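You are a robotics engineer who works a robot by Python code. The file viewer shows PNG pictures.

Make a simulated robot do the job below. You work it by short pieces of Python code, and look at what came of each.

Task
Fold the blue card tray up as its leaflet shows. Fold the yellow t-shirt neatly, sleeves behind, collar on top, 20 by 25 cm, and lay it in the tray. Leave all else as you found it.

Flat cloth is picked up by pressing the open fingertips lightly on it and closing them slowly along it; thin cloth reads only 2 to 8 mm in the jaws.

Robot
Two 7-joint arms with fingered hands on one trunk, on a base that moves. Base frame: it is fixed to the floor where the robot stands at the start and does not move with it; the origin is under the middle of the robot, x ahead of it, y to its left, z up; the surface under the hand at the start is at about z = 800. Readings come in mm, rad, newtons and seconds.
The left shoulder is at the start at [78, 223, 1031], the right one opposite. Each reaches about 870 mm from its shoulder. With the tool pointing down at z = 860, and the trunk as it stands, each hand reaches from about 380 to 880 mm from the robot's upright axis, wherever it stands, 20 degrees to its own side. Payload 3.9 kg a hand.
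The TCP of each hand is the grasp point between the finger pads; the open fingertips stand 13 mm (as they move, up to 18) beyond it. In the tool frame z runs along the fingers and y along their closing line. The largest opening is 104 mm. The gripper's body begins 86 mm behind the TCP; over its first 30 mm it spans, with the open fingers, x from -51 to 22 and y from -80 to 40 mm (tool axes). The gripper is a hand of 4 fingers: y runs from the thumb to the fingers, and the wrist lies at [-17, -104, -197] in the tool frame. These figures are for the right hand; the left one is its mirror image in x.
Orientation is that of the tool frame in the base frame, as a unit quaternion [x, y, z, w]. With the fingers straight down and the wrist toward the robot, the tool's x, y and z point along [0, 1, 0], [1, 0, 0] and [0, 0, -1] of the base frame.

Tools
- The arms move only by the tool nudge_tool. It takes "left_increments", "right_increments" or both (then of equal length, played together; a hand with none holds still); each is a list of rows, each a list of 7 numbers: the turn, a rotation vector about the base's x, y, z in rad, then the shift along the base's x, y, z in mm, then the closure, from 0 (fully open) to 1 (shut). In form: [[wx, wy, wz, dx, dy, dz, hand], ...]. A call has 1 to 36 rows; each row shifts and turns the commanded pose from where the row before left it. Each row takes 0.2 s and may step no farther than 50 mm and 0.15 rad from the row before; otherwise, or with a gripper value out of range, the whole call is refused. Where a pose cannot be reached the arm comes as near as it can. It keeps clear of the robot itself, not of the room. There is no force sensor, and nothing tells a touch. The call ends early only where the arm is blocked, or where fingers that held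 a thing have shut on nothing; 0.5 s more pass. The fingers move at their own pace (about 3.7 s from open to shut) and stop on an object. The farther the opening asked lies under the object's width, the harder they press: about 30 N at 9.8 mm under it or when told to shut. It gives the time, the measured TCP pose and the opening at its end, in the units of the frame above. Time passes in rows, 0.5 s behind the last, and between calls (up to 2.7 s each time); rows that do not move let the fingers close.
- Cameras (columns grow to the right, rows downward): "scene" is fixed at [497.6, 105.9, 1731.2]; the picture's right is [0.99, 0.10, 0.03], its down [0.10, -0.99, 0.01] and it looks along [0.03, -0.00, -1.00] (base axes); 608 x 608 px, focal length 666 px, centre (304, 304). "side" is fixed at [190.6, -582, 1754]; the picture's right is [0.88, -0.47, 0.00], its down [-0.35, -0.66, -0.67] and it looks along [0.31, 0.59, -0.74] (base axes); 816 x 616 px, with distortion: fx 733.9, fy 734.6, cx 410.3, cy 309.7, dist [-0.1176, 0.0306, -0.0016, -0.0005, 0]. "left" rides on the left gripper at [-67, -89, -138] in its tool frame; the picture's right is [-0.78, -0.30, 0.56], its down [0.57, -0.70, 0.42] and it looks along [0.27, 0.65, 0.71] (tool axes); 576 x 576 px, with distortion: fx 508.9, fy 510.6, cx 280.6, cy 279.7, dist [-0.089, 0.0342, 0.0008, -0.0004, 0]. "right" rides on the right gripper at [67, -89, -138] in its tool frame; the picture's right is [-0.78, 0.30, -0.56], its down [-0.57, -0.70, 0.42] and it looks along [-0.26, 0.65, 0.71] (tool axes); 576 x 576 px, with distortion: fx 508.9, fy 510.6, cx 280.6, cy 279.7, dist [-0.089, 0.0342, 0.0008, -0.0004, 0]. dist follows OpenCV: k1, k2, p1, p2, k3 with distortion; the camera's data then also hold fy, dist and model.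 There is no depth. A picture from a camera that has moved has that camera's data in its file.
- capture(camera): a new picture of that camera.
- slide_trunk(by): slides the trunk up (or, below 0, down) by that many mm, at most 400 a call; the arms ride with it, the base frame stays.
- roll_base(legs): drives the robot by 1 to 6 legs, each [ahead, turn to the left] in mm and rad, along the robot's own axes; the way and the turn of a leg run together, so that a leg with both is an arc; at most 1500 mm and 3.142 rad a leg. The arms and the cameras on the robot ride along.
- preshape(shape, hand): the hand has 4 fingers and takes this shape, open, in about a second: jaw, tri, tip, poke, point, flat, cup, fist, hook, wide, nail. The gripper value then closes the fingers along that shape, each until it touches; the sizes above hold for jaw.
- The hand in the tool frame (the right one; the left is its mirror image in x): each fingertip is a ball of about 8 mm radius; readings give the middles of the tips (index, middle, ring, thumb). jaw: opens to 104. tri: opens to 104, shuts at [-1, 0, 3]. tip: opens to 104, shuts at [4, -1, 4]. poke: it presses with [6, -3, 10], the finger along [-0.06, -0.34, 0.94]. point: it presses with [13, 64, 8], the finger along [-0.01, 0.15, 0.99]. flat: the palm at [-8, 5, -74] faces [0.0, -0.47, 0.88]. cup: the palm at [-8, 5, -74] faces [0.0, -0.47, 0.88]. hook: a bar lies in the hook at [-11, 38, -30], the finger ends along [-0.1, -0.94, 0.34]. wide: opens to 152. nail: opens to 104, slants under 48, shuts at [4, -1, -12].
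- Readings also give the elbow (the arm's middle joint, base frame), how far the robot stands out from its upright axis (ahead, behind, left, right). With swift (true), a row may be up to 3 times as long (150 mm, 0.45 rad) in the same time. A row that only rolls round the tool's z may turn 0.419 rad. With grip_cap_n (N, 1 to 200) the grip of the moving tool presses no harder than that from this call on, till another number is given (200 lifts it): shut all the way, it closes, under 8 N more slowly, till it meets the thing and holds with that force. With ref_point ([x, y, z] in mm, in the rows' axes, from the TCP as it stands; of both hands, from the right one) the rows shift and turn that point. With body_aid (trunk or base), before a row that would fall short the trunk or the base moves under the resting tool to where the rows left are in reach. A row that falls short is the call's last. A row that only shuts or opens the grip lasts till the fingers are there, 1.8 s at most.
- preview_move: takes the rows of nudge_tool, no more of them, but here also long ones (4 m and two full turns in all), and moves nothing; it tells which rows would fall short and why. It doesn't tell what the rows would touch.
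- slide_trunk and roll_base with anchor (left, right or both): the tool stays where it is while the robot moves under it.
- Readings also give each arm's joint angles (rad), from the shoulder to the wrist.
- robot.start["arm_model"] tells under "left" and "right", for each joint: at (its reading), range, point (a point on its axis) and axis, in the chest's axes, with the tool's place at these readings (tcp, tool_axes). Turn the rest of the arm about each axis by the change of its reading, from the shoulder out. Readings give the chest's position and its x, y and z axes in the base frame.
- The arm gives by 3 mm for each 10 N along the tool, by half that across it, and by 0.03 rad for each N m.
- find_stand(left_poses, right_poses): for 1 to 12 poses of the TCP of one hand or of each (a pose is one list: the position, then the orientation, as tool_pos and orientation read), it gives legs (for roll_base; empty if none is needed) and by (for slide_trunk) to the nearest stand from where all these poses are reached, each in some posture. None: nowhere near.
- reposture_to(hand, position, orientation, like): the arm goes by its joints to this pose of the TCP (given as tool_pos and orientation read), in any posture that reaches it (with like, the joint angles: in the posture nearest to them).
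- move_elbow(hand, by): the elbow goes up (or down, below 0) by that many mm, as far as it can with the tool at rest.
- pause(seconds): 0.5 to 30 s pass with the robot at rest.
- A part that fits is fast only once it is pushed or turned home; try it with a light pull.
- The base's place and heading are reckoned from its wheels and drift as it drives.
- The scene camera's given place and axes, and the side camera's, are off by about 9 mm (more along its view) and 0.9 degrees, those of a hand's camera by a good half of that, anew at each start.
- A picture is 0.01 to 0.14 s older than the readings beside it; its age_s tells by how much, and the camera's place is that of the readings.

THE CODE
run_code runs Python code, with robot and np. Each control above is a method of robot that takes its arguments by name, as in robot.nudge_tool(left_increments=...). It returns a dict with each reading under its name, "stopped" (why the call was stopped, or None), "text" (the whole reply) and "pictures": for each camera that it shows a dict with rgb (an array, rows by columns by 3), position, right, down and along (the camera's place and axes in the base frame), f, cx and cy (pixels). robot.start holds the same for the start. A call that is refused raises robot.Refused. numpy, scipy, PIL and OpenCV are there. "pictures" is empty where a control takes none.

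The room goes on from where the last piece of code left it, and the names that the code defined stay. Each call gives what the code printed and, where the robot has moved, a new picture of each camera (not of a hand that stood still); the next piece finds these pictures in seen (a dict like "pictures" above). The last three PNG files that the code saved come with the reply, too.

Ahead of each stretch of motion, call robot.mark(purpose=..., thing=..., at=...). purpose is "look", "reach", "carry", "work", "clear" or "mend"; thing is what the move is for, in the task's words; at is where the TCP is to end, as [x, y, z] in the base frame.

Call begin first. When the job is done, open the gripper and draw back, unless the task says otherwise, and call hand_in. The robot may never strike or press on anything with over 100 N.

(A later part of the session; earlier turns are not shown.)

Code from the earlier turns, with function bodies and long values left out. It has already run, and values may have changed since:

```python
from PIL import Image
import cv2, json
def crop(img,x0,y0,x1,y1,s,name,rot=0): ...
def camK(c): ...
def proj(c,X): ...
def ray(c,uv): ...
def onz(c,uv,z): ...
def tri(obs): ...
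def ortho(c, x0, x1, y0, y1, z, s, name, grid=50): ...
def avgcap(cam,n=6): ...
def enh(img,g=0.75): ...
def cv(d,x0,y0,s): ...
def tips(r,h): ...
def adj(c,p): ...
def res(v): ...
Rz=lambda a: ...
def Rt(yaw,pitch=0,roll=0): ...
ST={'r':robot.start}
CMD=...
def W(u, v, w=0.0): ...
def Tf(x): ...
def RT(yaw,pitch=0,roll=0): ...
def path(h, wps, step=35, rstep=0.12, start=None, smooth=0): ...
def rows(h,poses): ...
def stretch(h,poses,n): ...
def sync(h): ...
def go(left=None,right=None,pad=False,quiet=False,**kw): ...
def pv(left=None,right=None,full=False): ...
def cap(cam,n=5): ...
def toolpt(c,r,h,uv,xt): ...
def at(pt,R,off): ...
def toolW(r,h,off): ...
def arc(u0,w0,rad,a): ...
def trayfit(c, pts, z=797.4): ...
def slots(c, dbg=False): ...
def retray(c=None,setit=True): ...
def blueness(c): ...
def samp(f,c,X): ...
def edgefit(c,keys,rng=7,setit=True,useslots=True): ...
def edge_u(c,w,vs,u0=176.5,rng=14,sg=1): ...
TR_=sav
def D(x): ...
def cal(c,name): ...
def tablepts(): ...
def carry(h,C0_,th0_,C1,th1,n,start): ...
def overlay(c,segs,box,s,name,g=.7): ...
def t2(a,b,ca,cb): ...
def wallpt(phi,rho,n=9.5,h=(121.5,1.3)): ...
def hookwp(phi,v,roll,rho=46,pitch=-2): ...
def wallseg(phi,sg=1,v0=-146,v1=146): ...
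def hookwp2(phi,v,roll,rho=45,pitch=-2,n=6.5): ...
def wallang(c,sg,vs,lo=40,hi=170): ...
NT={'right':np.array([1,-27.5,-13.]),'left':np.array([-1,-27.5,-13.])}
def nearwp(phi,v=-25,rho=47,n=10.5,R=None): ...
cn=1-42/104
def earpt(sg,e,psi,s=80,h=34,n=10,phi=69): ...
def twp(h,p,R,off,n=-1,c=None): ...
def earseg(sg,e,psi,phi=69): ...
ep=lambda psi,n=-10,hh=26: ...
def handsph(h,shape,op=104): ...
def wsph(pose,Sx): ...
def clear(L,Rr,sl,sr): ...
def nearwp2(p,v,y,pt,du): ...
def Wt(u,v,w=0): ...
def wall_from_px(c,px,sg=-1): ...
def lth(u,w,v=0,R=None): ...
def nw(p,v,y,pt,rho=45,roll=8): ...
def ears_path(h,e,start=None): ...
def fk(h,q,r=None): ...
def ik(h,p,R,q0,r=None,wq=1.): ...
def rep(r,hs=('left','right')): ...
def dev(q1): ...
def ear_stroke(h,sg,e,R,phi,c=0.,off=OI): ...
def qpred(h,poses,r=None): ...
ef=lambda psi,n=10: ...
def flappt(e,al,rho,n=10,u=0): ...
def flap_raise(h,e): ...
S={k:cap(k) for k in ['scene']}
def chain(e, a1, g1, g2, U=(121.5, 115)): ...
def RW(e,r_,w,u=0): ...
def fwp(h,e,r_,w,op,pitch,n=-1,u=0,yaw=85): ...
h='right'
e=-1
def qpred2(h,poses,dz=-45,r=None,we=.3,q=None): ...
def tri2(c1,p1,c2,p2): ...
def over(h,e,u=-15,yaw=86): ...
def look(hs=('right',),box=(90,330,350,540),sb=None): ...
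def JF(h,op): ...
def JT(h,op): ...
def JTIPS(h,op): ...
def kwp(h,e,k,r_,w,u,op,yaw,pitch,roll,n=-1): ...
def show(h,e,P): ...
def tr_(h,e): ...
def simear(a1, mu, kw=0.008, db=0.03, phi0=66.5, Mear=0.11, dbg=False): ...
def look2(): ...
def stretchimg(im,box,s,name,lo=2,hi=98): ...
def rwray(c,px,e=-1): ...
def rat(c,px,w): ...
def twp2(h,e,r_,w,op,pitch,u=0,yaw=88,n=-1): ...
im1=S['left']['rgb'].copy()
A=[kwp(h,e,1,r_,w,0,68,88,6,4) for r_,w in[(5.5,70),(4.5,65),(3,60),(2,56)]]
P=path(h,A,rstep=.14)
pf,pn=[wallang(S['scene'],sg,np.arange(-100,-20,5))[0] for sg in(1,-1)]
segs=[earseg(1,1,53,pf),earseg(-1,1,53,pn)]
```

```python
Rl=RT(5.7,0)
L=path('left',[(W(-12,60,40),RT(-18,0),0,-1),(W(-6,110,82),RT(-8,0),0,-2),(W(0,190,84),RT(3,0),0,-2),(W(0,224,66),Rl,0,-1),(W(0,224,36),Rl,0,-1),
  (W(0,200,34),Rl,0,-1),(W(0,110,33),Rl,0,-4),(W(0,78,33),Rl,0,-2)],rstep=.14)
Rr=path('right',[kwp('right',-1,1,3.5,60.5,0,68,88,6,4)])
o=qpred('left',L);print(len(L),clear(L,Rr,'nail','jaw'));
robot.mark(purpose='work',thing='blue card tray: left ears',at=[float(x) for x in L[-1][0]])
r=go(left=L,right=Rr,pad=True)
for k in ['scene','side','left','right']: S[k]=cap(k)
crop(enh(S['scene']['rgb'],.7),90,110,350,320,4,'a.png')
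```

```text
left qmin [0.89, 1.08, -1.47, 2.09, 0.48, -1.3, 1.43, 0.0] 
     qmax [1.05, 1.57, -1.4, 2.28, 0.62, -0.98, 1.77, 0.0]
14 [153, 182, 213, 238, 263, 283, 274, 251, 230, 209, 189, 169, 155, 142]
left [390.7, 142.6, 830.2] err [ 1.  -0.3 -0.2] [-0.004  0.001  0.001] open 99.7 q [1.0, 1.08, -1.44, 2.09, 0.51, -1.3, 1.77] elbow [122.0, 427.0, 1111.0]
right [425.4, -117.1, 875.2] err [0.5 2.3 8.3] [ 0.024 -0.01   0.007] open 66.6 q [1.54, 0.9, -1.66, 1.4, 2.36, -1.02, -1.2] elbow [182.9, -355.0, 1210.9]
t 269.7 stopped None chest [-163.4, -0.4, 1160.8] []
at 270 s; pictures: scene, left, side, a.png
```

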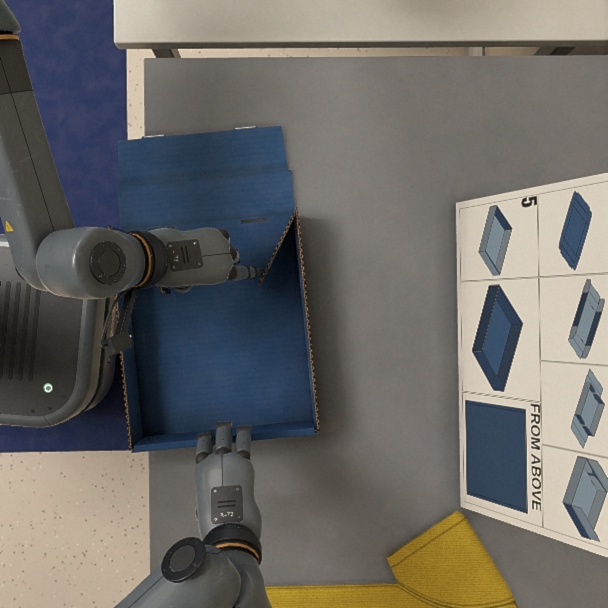

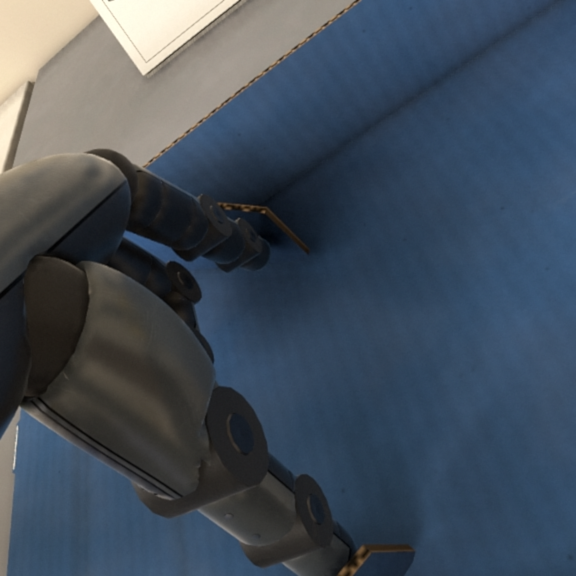

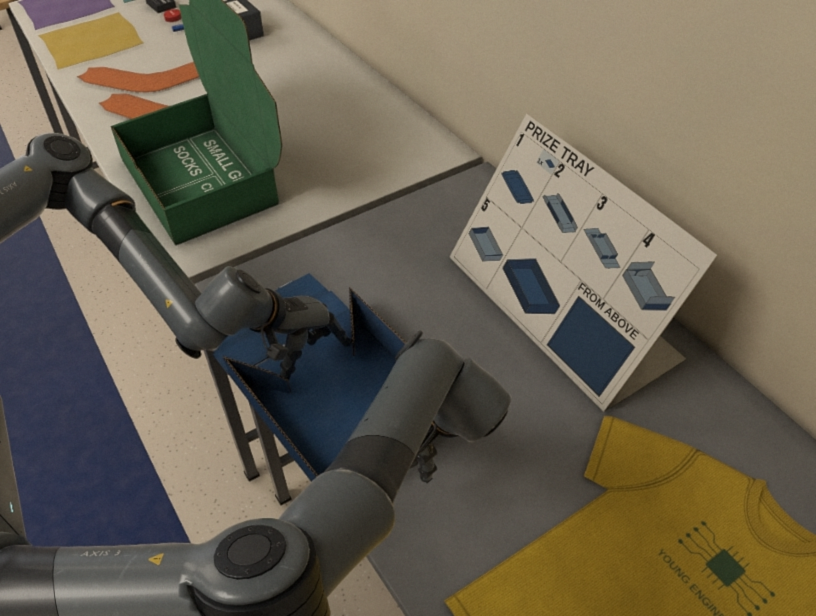

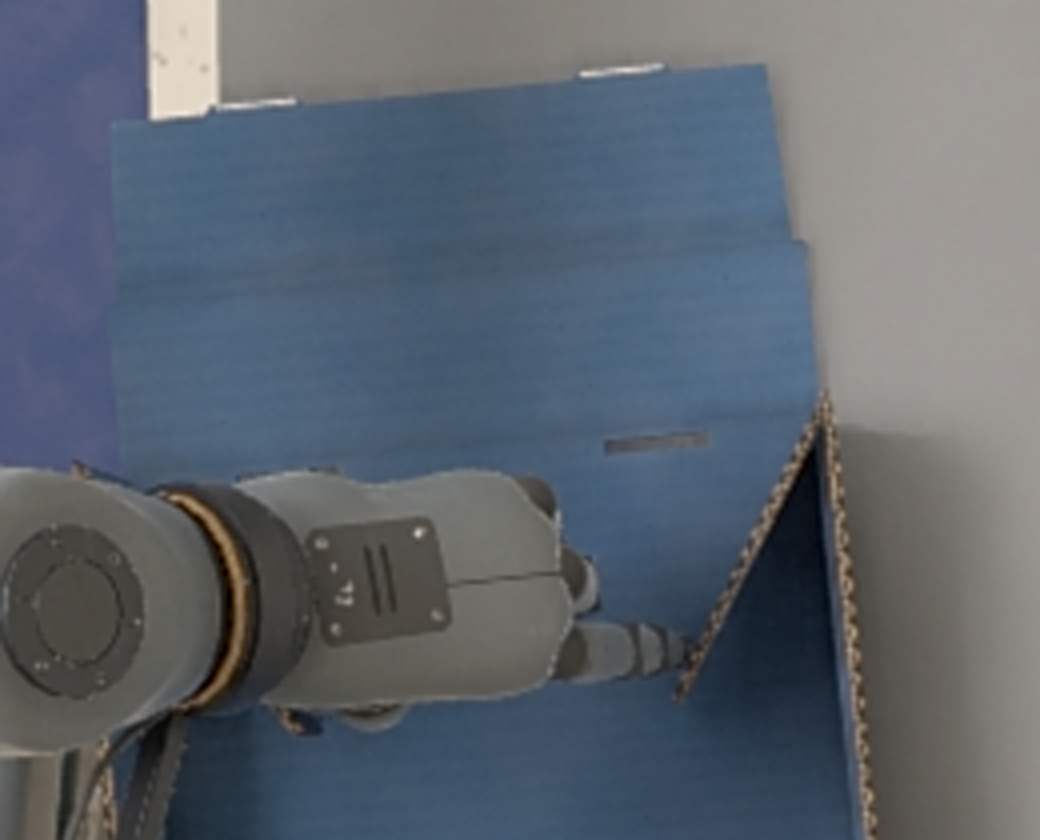

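```python
Rl0=RT(0,0)
L=path('left',[(W(0,125,50),Rl,0,-2),(W(-5,180,80),Rl,.1,-2),(W(-25,245,70),RT(2,0),.25,-2),(W(-35,258,35),Rl0,.4,-2),(W(-35,258,4),Rl0,cn,-3),(W(-35,258,-5.5),Rl0,cn,-2)],rstep=.14)
def rwp(k,u,v,w,op,yaw=88,pitch=0,roll=0,n=-1):
    R=RT(yaw,pitch,roll);return (at(W(u,v,w),R,JTIPS('right',op)[k]),R,1-op/104,n)
Rr=path('right',[rwp(1,0,-143,72,68,88,6,4,-2),rwp(1,0,-120,88,74,88,5,3,-1),rwp(1,0,150,92,100,88,0,0,-8),rwp(1,0,192,78,100,88,0,0,-2)],rstep=.14)
print(len(L),len(Rr),clear(L,Rr,'nail','jaw'));o=qpred('left',L);o=qpred('right',Rr);pv(left=L,right=Rr)
```

```text
13 13 [161, 181, 189, 191, 196, 201, 178, 157, 130, 106, 72, 51, 30]
left qmin [0.73, 1.16, -1.48, 2.14, 0.26, -1.27, 1.6, 0.0] 
     qmax [0.99, 1.71, -1.38, 2.35, 0.59, -0.78, 1.75, 0.0]
right qmin [1.55, 0.28, -1.68, 1.23, 2.27, -1.04, -1.18, 0.0] 
     qmax [1.7, 0.9, -1.66, 1.49, 2.36, -0.71, -0.75, 0.0]
every row is in reach
left fingertips at the last pose, as now bent (base frame): [[382.0, 312.0, 787.0], [319.0, 324.0, 837.0], [312.0, 342.0, 845.0], [265.0, 303.0, 791.0]]
right fingertips at the last pose, as now bent (base frame): [[350.0, 236.0, 875.0], [372.0, 240.0, 875.0], [393.0, 243.0, 879.0], [373.0, 154.0, 876.0]]
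at 270 s; pictures: scene, side
```

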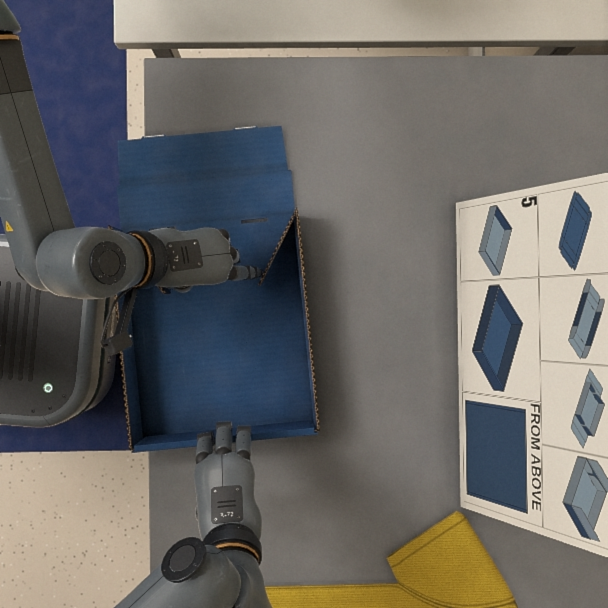

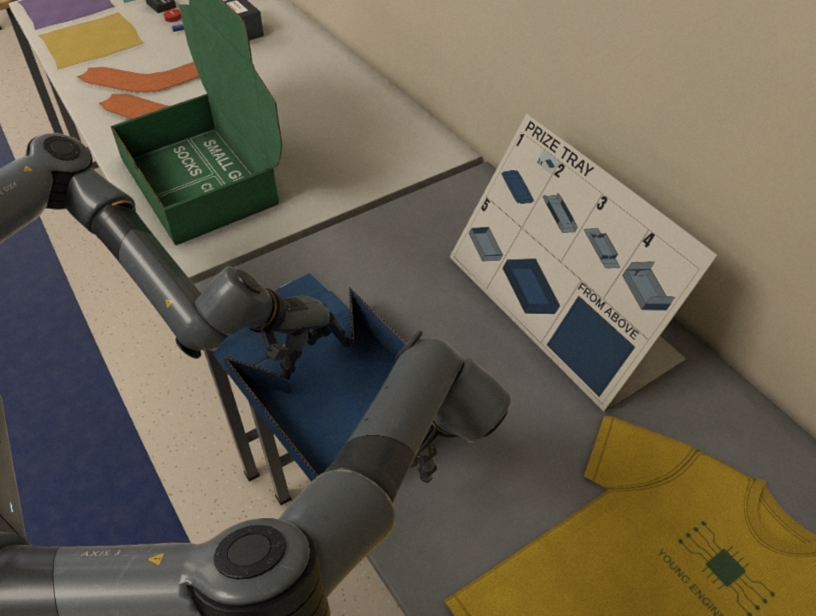

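```python
L=path('left',[(W(0,125,50),Rl,0,-2),(W(-5,180,80),Rl,.11,-2),(W(-22,238,76),RT(2,0),.27,-3),(W(-35,258,45),Rl0,.43,-3),(W(-35,258,8),Rl0,cn,-4),(W(-35,258,-5),Rl0,cn,-2)],rstep=.14)
Rr=[list(CMD['right'])]*3+Rr
print(len(L),len(Rr),clear(L,Rr,'nail','jaw'))
robot.mark(purpose='reach',thing='blue card tray: left ears',at=[float(x) for x in Rr[-1][0]])
r=go(left=L,right=Rr)
for k in ['scene','side','left','right']: S[k]=cap(k)
crop(enh(S['scene']['rgb'],.7),90,110,350,320,4,'a.png')
Image.fromarray(cv2.resize(enh(S['right']['rgb'],.7),None,fx=1.7,fy=1.7)).save('b.png')
stretchimg(S['scene']['rgb'],(115,400,335,470),5,'c.png',2,97)
tr_('right',1);tr_('left',1)
```

```text
16 16 [165, 188, 219, 246, 263, 260, 252, 229, 207, 186, 157, 130, 106, 72, 51, 30]
left [327.1, 314.1, 793.5] err [3.7 0.2 1.1] [-0.002  0.001 -0.004] open 41.2 q [0.71, 1.61, -1.45, 2.21, 0.27, -0.78, 1.69] elbow [-5.9, 503.0, 1174.0]
right [367.2, 196.4, 877.6] err [-0.  -0.3 -1.8] [-0.002 -0.    -0.001] open 98.5 q [1.7, 0.28, -1.66, 1.25, 2.26, -0.7, -0.74] elbow [216.2, -173.9, 1204.1]
t 273.4 stopped None chest [-161.4, -0.4, 1161.0] []
[[-22.6, -42.1, 77.7], [0.2, -43.4, 76.3], [25.1, -41.5, 79.8], [-14.8, 73.0, 77.6]]
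[[-4.9, -98.4, 9.3], [-35.4, -119.0, 42.6], [-38.0, -138.4, 50.1], [-59.3, -108.0, 10.2]]
at 273 s; pictures: scene, right, left, side, a.png, b.png, c.png
```

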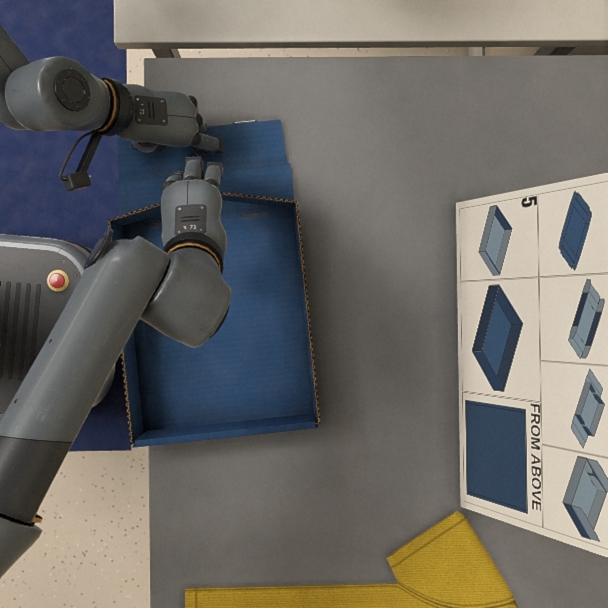

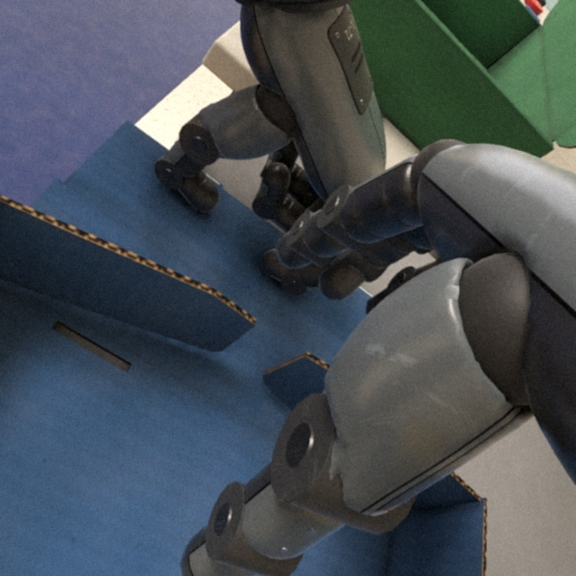

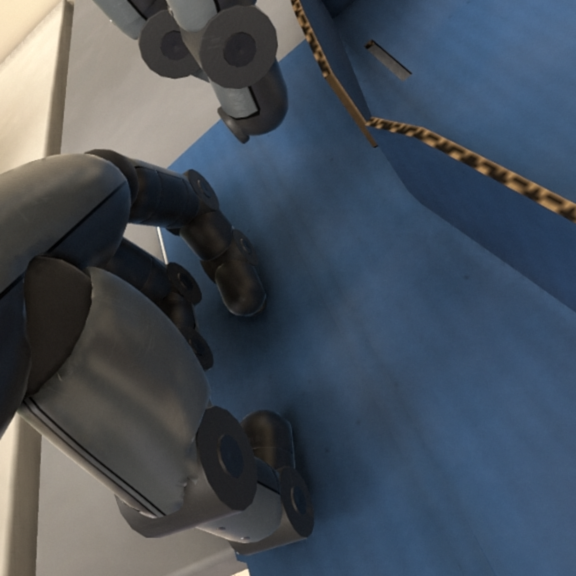

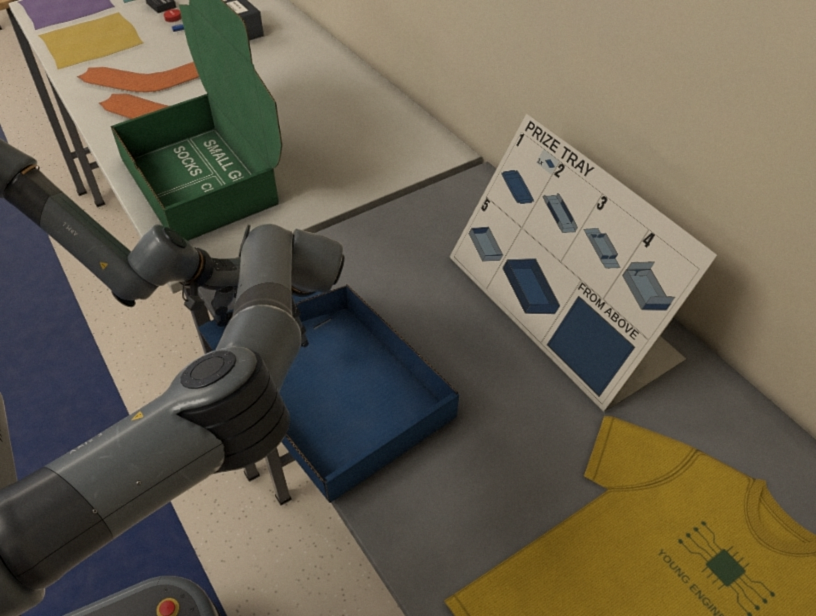

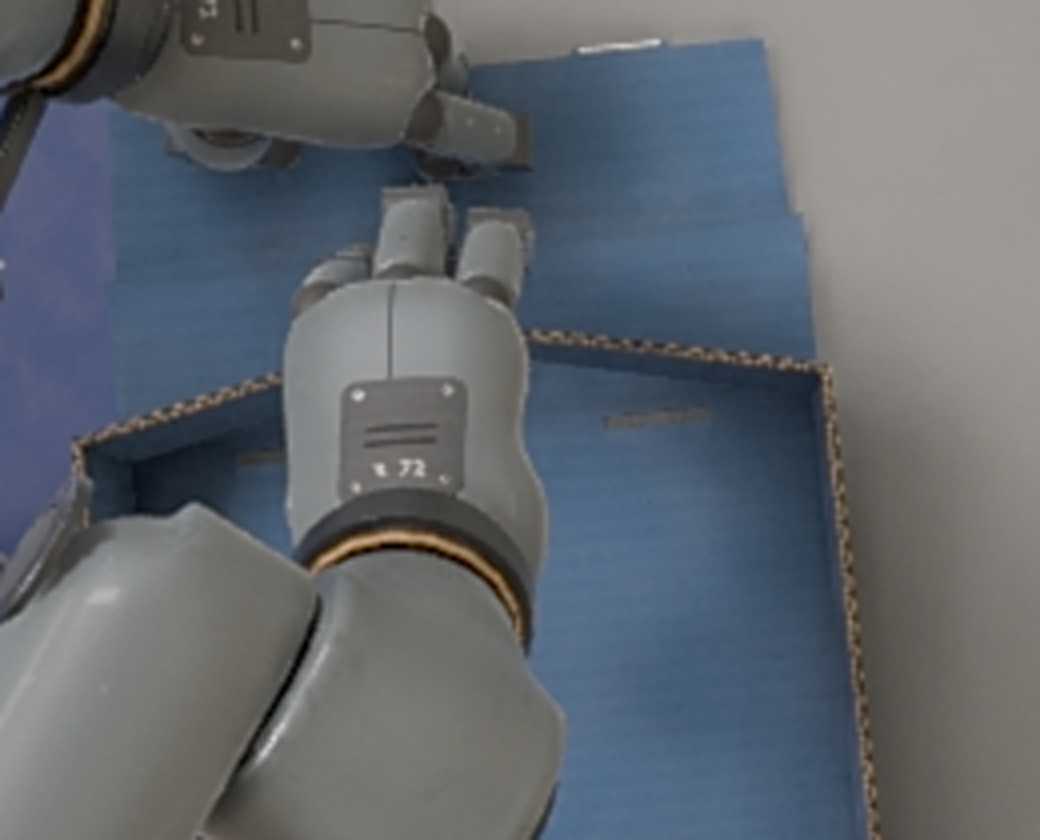

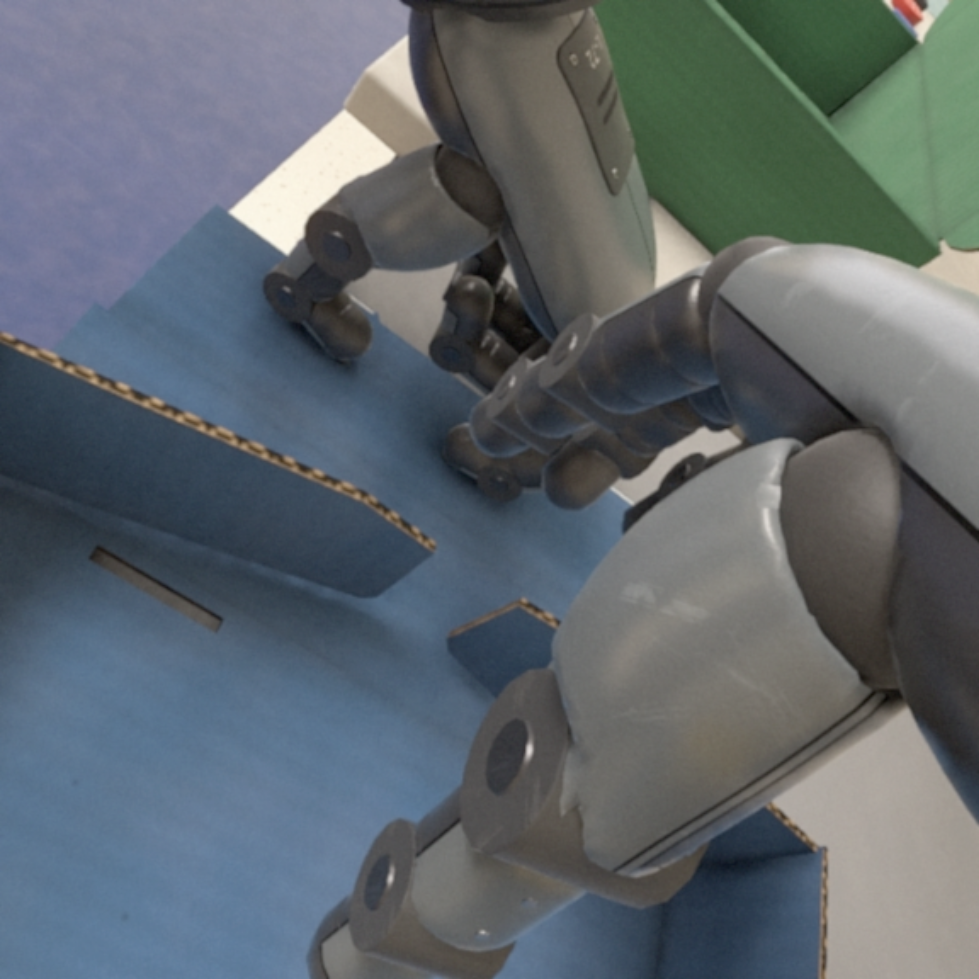

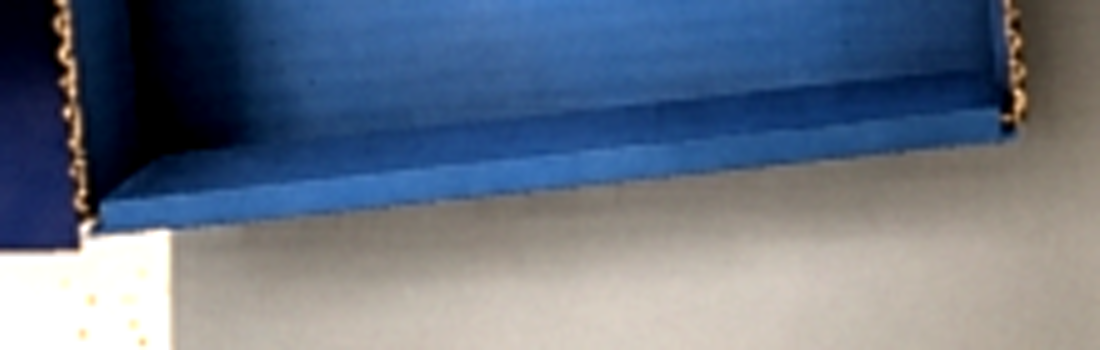

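```python
c=S['scene']
Cn,th,er=trayfit(c,{(63.5,142.4):(90+658/4,110+418.5/4),(115,269):(90+764/4,110+39/4),(121.5,207):(90+803/4,110+211/4),(-115,269):(90+110/4,110+100/4)});print(Cn,th,er)
# right end outer top corners (w=59) give the heading
a=onz(c,[(115+92/5,400+234/5)],797.4+59)[0];b=onz(c,[(115+1013/5,400+138/5)],797.4+59)[0];print(np.degrees(np.arctan2(*(b-a)[[1,0]])),Tf(a),Tf(b))
TR_['C'],TR_['th']=Cn,th
print(Tf(a),Tf(b))
for cam,px in[('right',(156/1.7,589/1.7))]:
    print(Tf(onz(S[cam],[px],800)[0]))
segs=[earseg(1,1,75,88),earseg(-1,1,75,86)]
overlay(S['right'],segs,(0,100,450,500),2.3,'a.png')
overlay(S['scene'],segs,(100,160,320,250),5,'b.png')
tr_('right',1)
```

```text
[403.12710433  74.61339282 797.4       ] 10.358307954372346 1.9835759221210765
10.301929397655247 [-117.75485131 -141.48254339   59.        ] [ 121.1358936  -141.00866757   59.        ]
[-119.33567743 -149.56039342   59.        ] [ 119.55542183 -149.79546029   59.        ]
[-66.83909229 141.35037014   2.6       ]
[[-23.2, -33.8, 77.7], [-0.4, -35.0, 76.3], [24.5, -33.0, 79.8], [-15.7, 81.4, 77.6]]
at 273 s; pictures: a.png, b.png
```

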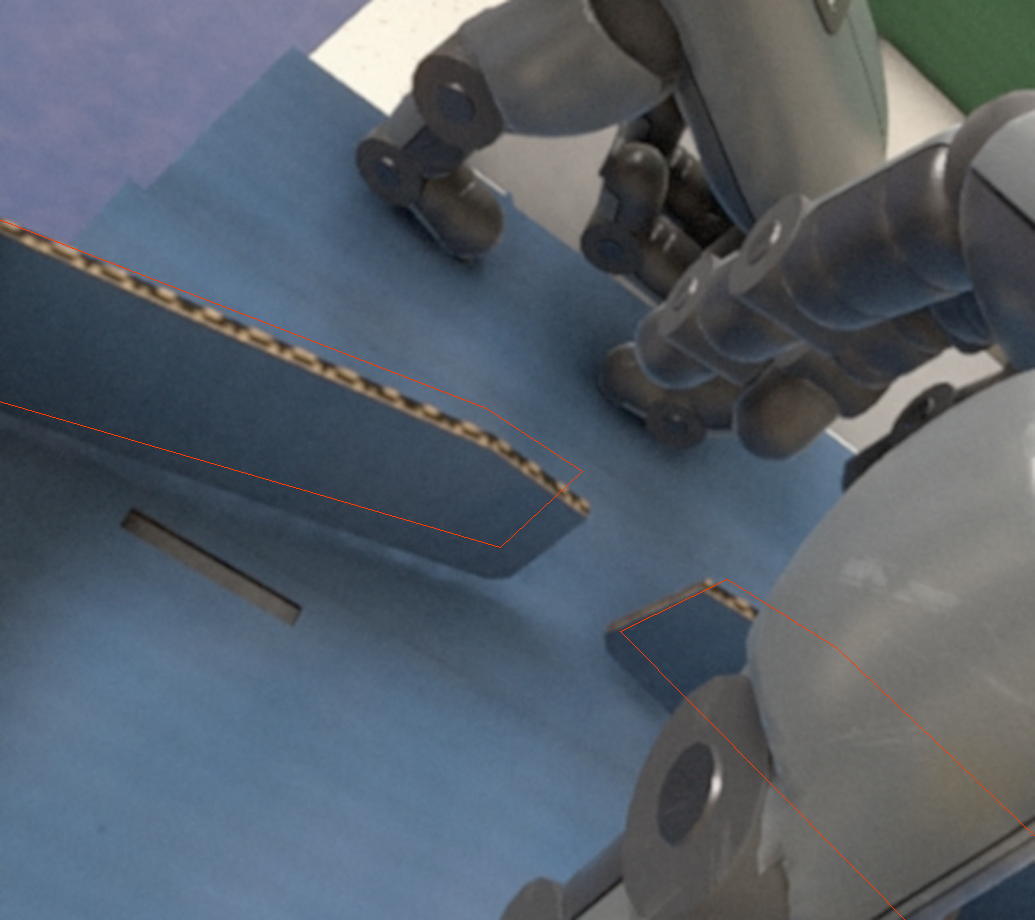

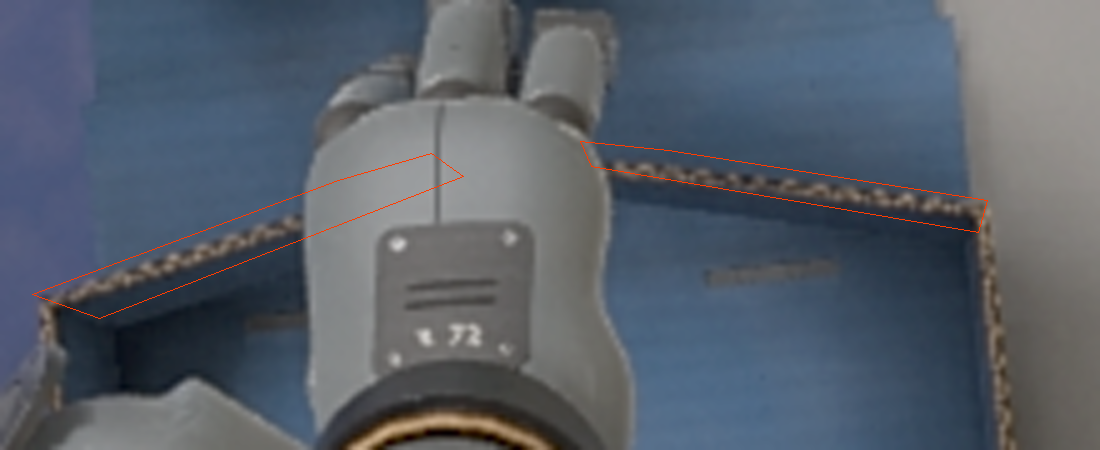

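```python
Rr=path('right',[rwp(1,-2.5,149.5-r_,w,100,88,-1.3,0) for r_,w in[(-38,52),(-35,28),(-20,22),(-4,19),(10,16),(11,7),(10,1.5)]],rstep=.14)
h='left';e=1;Rf=RT(-12,-30)
L0=path(h,[twp(h,(-75,256,24),RT(-2,-7),NT),twp(h,(-110,255,26),RT(-6,-15),NT),twp(h,(-136,254,18),RT(-9,-23),NT),twp(h,(-140,253,2),Rf,NT),twp(h,(-136,252,-13),Rf,NT),twp(h,(-98,252,-13),Rf,NT,-2)],rstep=.15)
L=[list(CMD['left'])]*7+L0
UP=[twp(h,flappt(e,al,103,10,np.interp(al,[15,70],[-98,-93])),RT(-(12+al*.13),-30+al*.06),NT) for al in(3,11,22,35,48,60,71,82)]
L1=path(h,UP,start=L0[-1])
print(clear(L+L1,Rr,'nail','jaw'));o=qpred('left',L0+L1);print(o.round(2)[::2]);pv(left=L+L1,right=Rr+[Rr[-1]]*(len(L+L1)-len(Rr)))
```

```text
[30, 35, 50, 67, 81, 82, 82, 90, 90, 92, 98, 97, 90, 82, 77, 80, 84, 83, 81, 77, 69, 57, 44]
left qmin [0.34, 1.62, -1.5, 2.08, -1.06, -0.93, 1.87, 0.0] 
     qmax [0.61, 1.86, -1.37, 2.41, -0.01, -0.63, 2.5, 0.01]
[[ 0.61  1.71 -1.43  2.28 -0.01 -0.75  1.87  0.01]
 [ 0.48  1.79 -1.45  2.33 -0.45 -0.76  2.14  0.  ]
 [ 0.34  1.72 -1.5   2.2  -1.06 -0.93  2.5   0.  ]
 [ 0.36  1.64 -1.49  2.12 -1.03 -0.89  2.5   0.  ]
 [ 0.4   1.66 -1.46  2.11 -0.99 -0.84  2.49  0.  ]
 [ 0.43  1.77 -1.44  2.2  -0.97 -0.75  2.48  0.  ]
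 [ 0.5   1.85 -1.4   2.31 -0.85 -0.66  2.39  0.  ]
 [ 0.56  1.84 -1.37  2.38 -0.66 -0.63  2.2   0.  ]]
every row is in reach
left fingertips at the last pose, as now bent (base frame): [[327.0, 209.0, 922.0], [291.0, 239.0, 939.0], [289.0, 258.0, 945.0], [281.0, 229.0, 900.0]]
right fingertips at the last pose, as now bent (base frame): [[353.0, 207.0, 800.0], [375.0, 212.0, 799.0], [399.0, 215.0, 803.0], [382.0, 95.0, 798.0]]
at 273 s; pictures: scene, side
```

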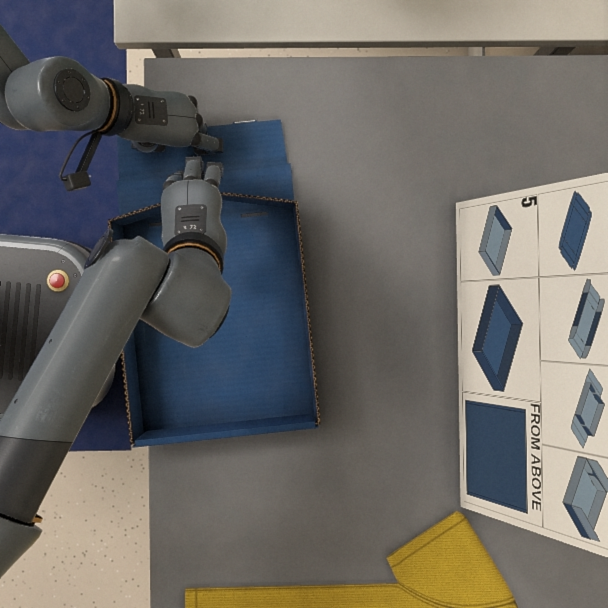

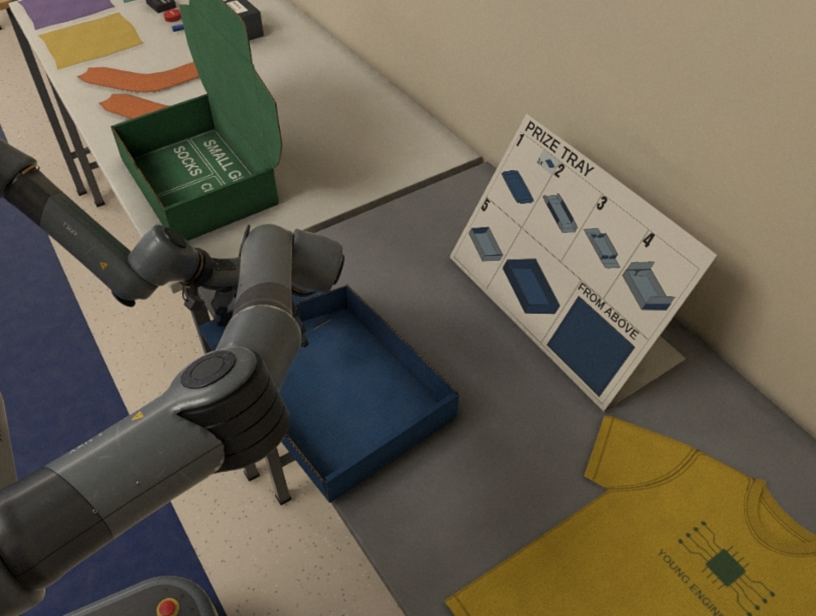

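```python
robot.mark(purpose='work',thing='blue card tray: left ears in, left end wall',at=[float(x) for x in L[-1][0]])
r=go(left=L,right=Rr,pad=True)
for k in ['scene','side','left','right']: S[k]=cap(k)
crop(enh(S['scene']['rgb'],.7),60,100,320,310,4,'a.png')
tr_('right',1);tr_('left',1)
```

```text
left [292.4, 303.9, 786.1] err [ 0.7 -1.1 -0.8] [-0.004 -0.001 -0.005] open 41.9 q [0.39, 1.62, -1.46, 2.07, -1.0, -0.84, 2.5] elbow [-40.3, 509.0, 1155.1]
right [375.1, 153.3, 810.4] err [1.6 0.4 8.8] [ 0.01  -0.011  0.   ] open 99.4 q [1.53, 0.34, -1.68, 1.25, 2.22, -0.64, -0.88] elbow [218.9, -204.9, 1160.0]
t 276.9 stopped None chest [-163.4, -1.2, 1159.9] []
[[-23.3, 10.0, 12.2], [-0.6, 8.7, 11.2], [24.2, 10.7, 14.9], [-15.4, 126.3, 8.5]]
[[-52.0, -82.9, 12.3], [-91.7, -112.4, 26.8], [-93.5, -132.7, 31.8], [-99.8, -102.8, -15.2]]
at 277 s; pictures: scene, right, left, side, a.png
```

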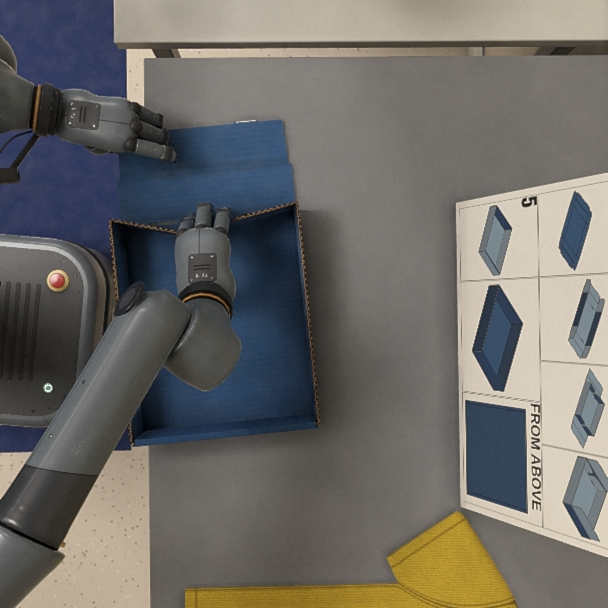

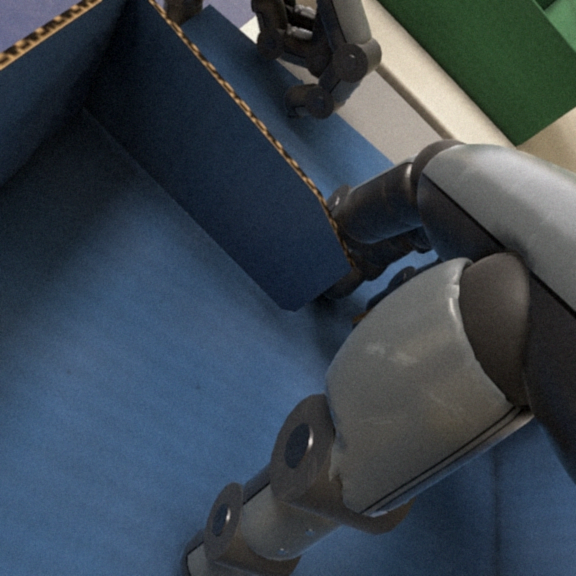

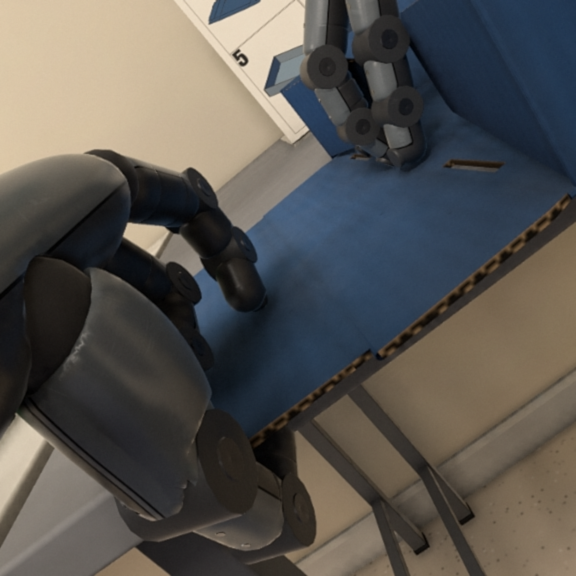

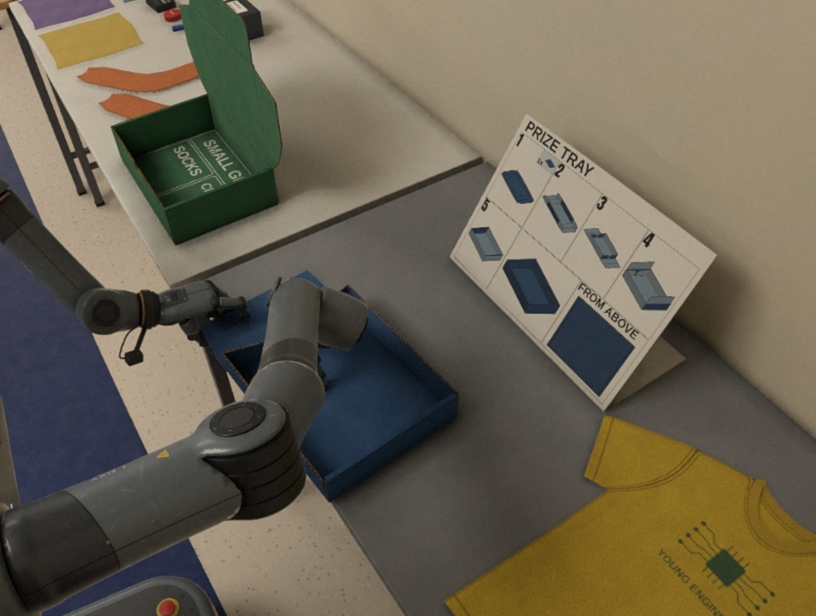

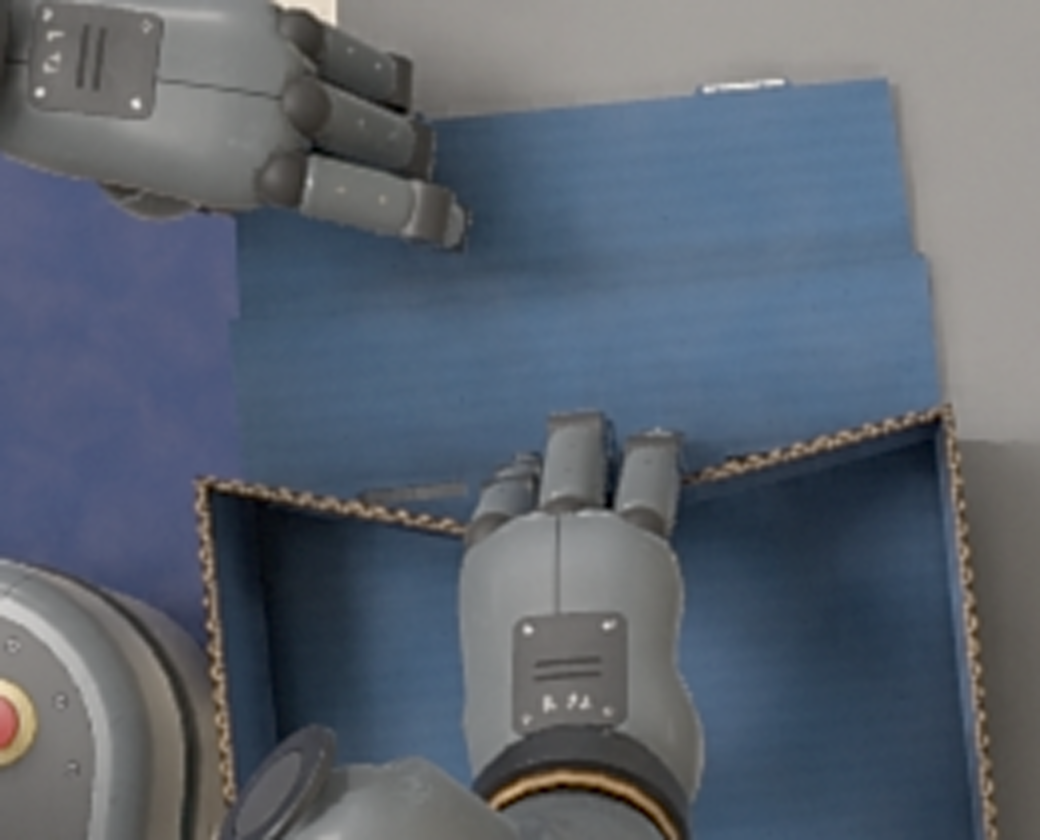

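```python
h='left';e=1
L1=path(h,UP,rstep=.14)
rel=[twp(h,flappt(e,72,110,11,-93),RT(-21,-18),NT,-1),twp(h,flappt(e,58,117,12,-93),RT(-21,-11),NT,-1),twp(h,flappt(e,49,132,14,-91),RT(-22,-4),NT,-1),twp(h,flappt(e,48,155,20,-85),RT(-26,3),NT,-1),
     (fwp(h,e,-116,112,104,5,u=-10,yaw=72)[0],RT(-72,5),cn,-6)]
L2=path(h,rel,rstep=.14,start=L1[-1])
F1=[kwp(h,e,1,r_,w,-5,op,yw,pt,0) for r_,w,op,yw,pt in[(-110,88,104,78,4),(-98,70,104,84,3),(-74,82,99,87,2),(-49,99,94,87,2),(-30,107,89,87,2),(-13,111,84,87,2),(2,112,79,87,2),(16,109,74,87,2),(28,102,69,87,1),(37,92,64,87,1),(43,81,59,87,0),(46,70,54,87,0),(47,60,49,87,-2)]]
L3=path(h,F1,rstep=.14,start=[L2[-1][0],L2[-1][1],0.])
L4=path(h,[kwp(h,e,1,39,15,-5,44,88,33,0,-7),twp2(h,e,4,29,2,33,-5,n=-4)],start=L3[-1])
o=qpred(h,L1+L2+L3+L4);print(o.round(2)[6::2])
RH=path('right',[rwp(1,-2.5,141,30,100,88,-1.3,0),rwp(1,-2.5,143,70,100,88,-1.3,0),rwp(1,-2.5,120,84,100,88,-1.3,0),rwp(1,-3,10,70,100,88,-1.3,0,-3),rwp(1,-3,-10,30,100,88,-1.3,0),rwp(1,-3,-10,9,100,88,-1.3,0),rwp(1,-3,-11,0,100,88,-1.3,0)])
print(len(L1),len(L2),len(RH),clear(L3+L4,[RH[-1]],'jaw','jaw'))
o=qpred('right',RH)
```

```text
left qmin [0.4, 1.1, -1.52, 1.82, -0.99, -1.16, -1.22, 0.0] 
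     qmax [1.29, 1.96, -1.2, 2.44, 2.29, -0.45, 2.49, 0.01]
[[ 0.56  1.84 -1.37  2.38 -0.66 -0.63  2.19  0.  ]
 [ 0.64  1.86 -1.38  2.44 -0.3  -0.58  1.92  0.01]
 [ 0.71  1.93 -1.37  2.42  0.34 -0.45  1.39  0.01]
 [ 0.8   1.94 -1.32  2.41  0.91 -0.5   0.87  0.01]
 [ 0.89  1.96 -1.28  2.32  1.52 -0.49  0.12  0.01]
 [ 0.97  1.93 -1.25  2.16  2.01 -0.65 -0.53  0.01]
 [ 1.    1.87 -1.22  1.99  2.24 -0.88 -0.95  0.  ]
 [ 0.97  1.69 -1.23  1.82  2.29 -0.95 -1.22  0.  ]
 [ 1.04  1.65 -1.2   1.88  2.24 -0.97 -1.1   0.  ]
 [ 1.08  1.6  -1.2   1.94  2.18 -0.94 -0.97  0.  ]
 [ 1.11  1.54 -1.22  1.97  2.1  -0.91 -0.87  0.  ]
 [ 1.1   1.48 -1.24  1.97  2.05 -0.85 -0.82  0.  ]
 [ 1.08  1.43 -1.26  1.95  2.02 -0.8  -0.82  0.  ]
 [ 1.09  1.38 -1.3   1.94  1.93 -0.8  -0.75  0.  ]
 [ 1.17  1.31 -1.38  1.94  1.74 -0.9  -0.57  0.  ]
 [ 1.23  1.22 -1.45  1.91  1.61 -1.03 -0.43  0.  ]
 [ 1.29  1.1  -1.52  1.86  1.52 -1.16 -0.33  0.  ]
 [ 1.28  1.12 -1.52  1.86  1.52 -1.15 -0.34  0.  ]
 [ 1.28  1.13 -1.52  1.87  1.52 -1.15 -0.35  0.  ]]
8 11 9 [261, 246, 228, 209, 194, 179, 166, 152, 138, 126, 116, 110, 106, 103, 98, 92, 88, 84, 81, 77, 80, 82, 85, 88]
right qmin [1.43, 0.35, -1.67, 1.28, 2.24, -0.78, -1.12, 0.0] 
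     qmax [1.65, 0.72, -1.64, 1.5, 2.31, -0.66, -0.8, 0.0]
at 277 s; pictures: none, as the robot has not moved
```

```python
robot.mark(purpose='work',thing='blue card tray: left end wall',at=[float(x) for x in L1[-1][0]])
r=go(left=L1)
for k in ['scene','side']: S[k]=cap(k,3)
crop(enh(S['scene']['rgb'],.7),60,100,320,310,4,'b.png')
ok=r['stopped'] is None and np.linalg.norm(np.array(r['left_tool_pos'])-CMD['left'][0])<6
if ok:
    Rr=[list(CMD['right'])]*3+RH[:8]
    robot.mark(purpose='reach',thing='blue card tray: left inner wall',at=[float(x) for x in L2[-1][0]])
    r=go(left=L2,right=Rr,pad=True)
    r=robot.preshape(shape='jaw',hand='left');ST['r']=r;CMD['left'][2]=0.
for k in ['scene','side','left','right']: S[k]=cap(k)
crop(enh(S['scene']['rgb'],.7),90,100,350,310,4,'a.png')
tr_('right',1);tr_('left',1)
```

```text
left [311.9, 223.8, 897.8] err [ 1.6  0.5 -1.4] [ 0.004 -0.    -0.008] open 40.7 q [0.56, 1.79, -1.33, 2.4, -0.56, -0.63, 2.08] elbow [-44.0, 506.0, 1210.1]
t 279.0 stopped None chest [-162.4, -1.1, 1159.9] []
left [308.2, 379.6, 918.4] err [ 0.1 -0.5 -0.6] [ 0.     0.005 -0.003] open 41.9 q [0.99, 1.87, -1.21, 1.99, 2.24, -0.88, -0.95] elbow [-42.9, 498.2, 1249.0]
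right [401.4, 5.9, 810.8] err [1.5 0.2 1.7] [ 0.006 -0.007  0.   ] open 94.0 q [1.46, 0.7, -1.66, 1.43, 2.29, -0.74, -1.12] elbow [205.0, -310.1, 1168.9]
t 282.4 stopped None chest [-161.5, -0.6, 1160.5] []
[[-23.9, 159.8, 12.2], [-0.6, 159.3, 10.9], [23.7, 160.5, 14.5], [-16.9, 276.7, 11.7]]
[[-32.2, -110.4, 112.5], [-10.6, -120.6, 112.0], [11.1, -125.6, 113.2], [-56.8, -224.0, 123.7]]
at 284 s; pictures: scene, right, left, side, b.png, a.png
```

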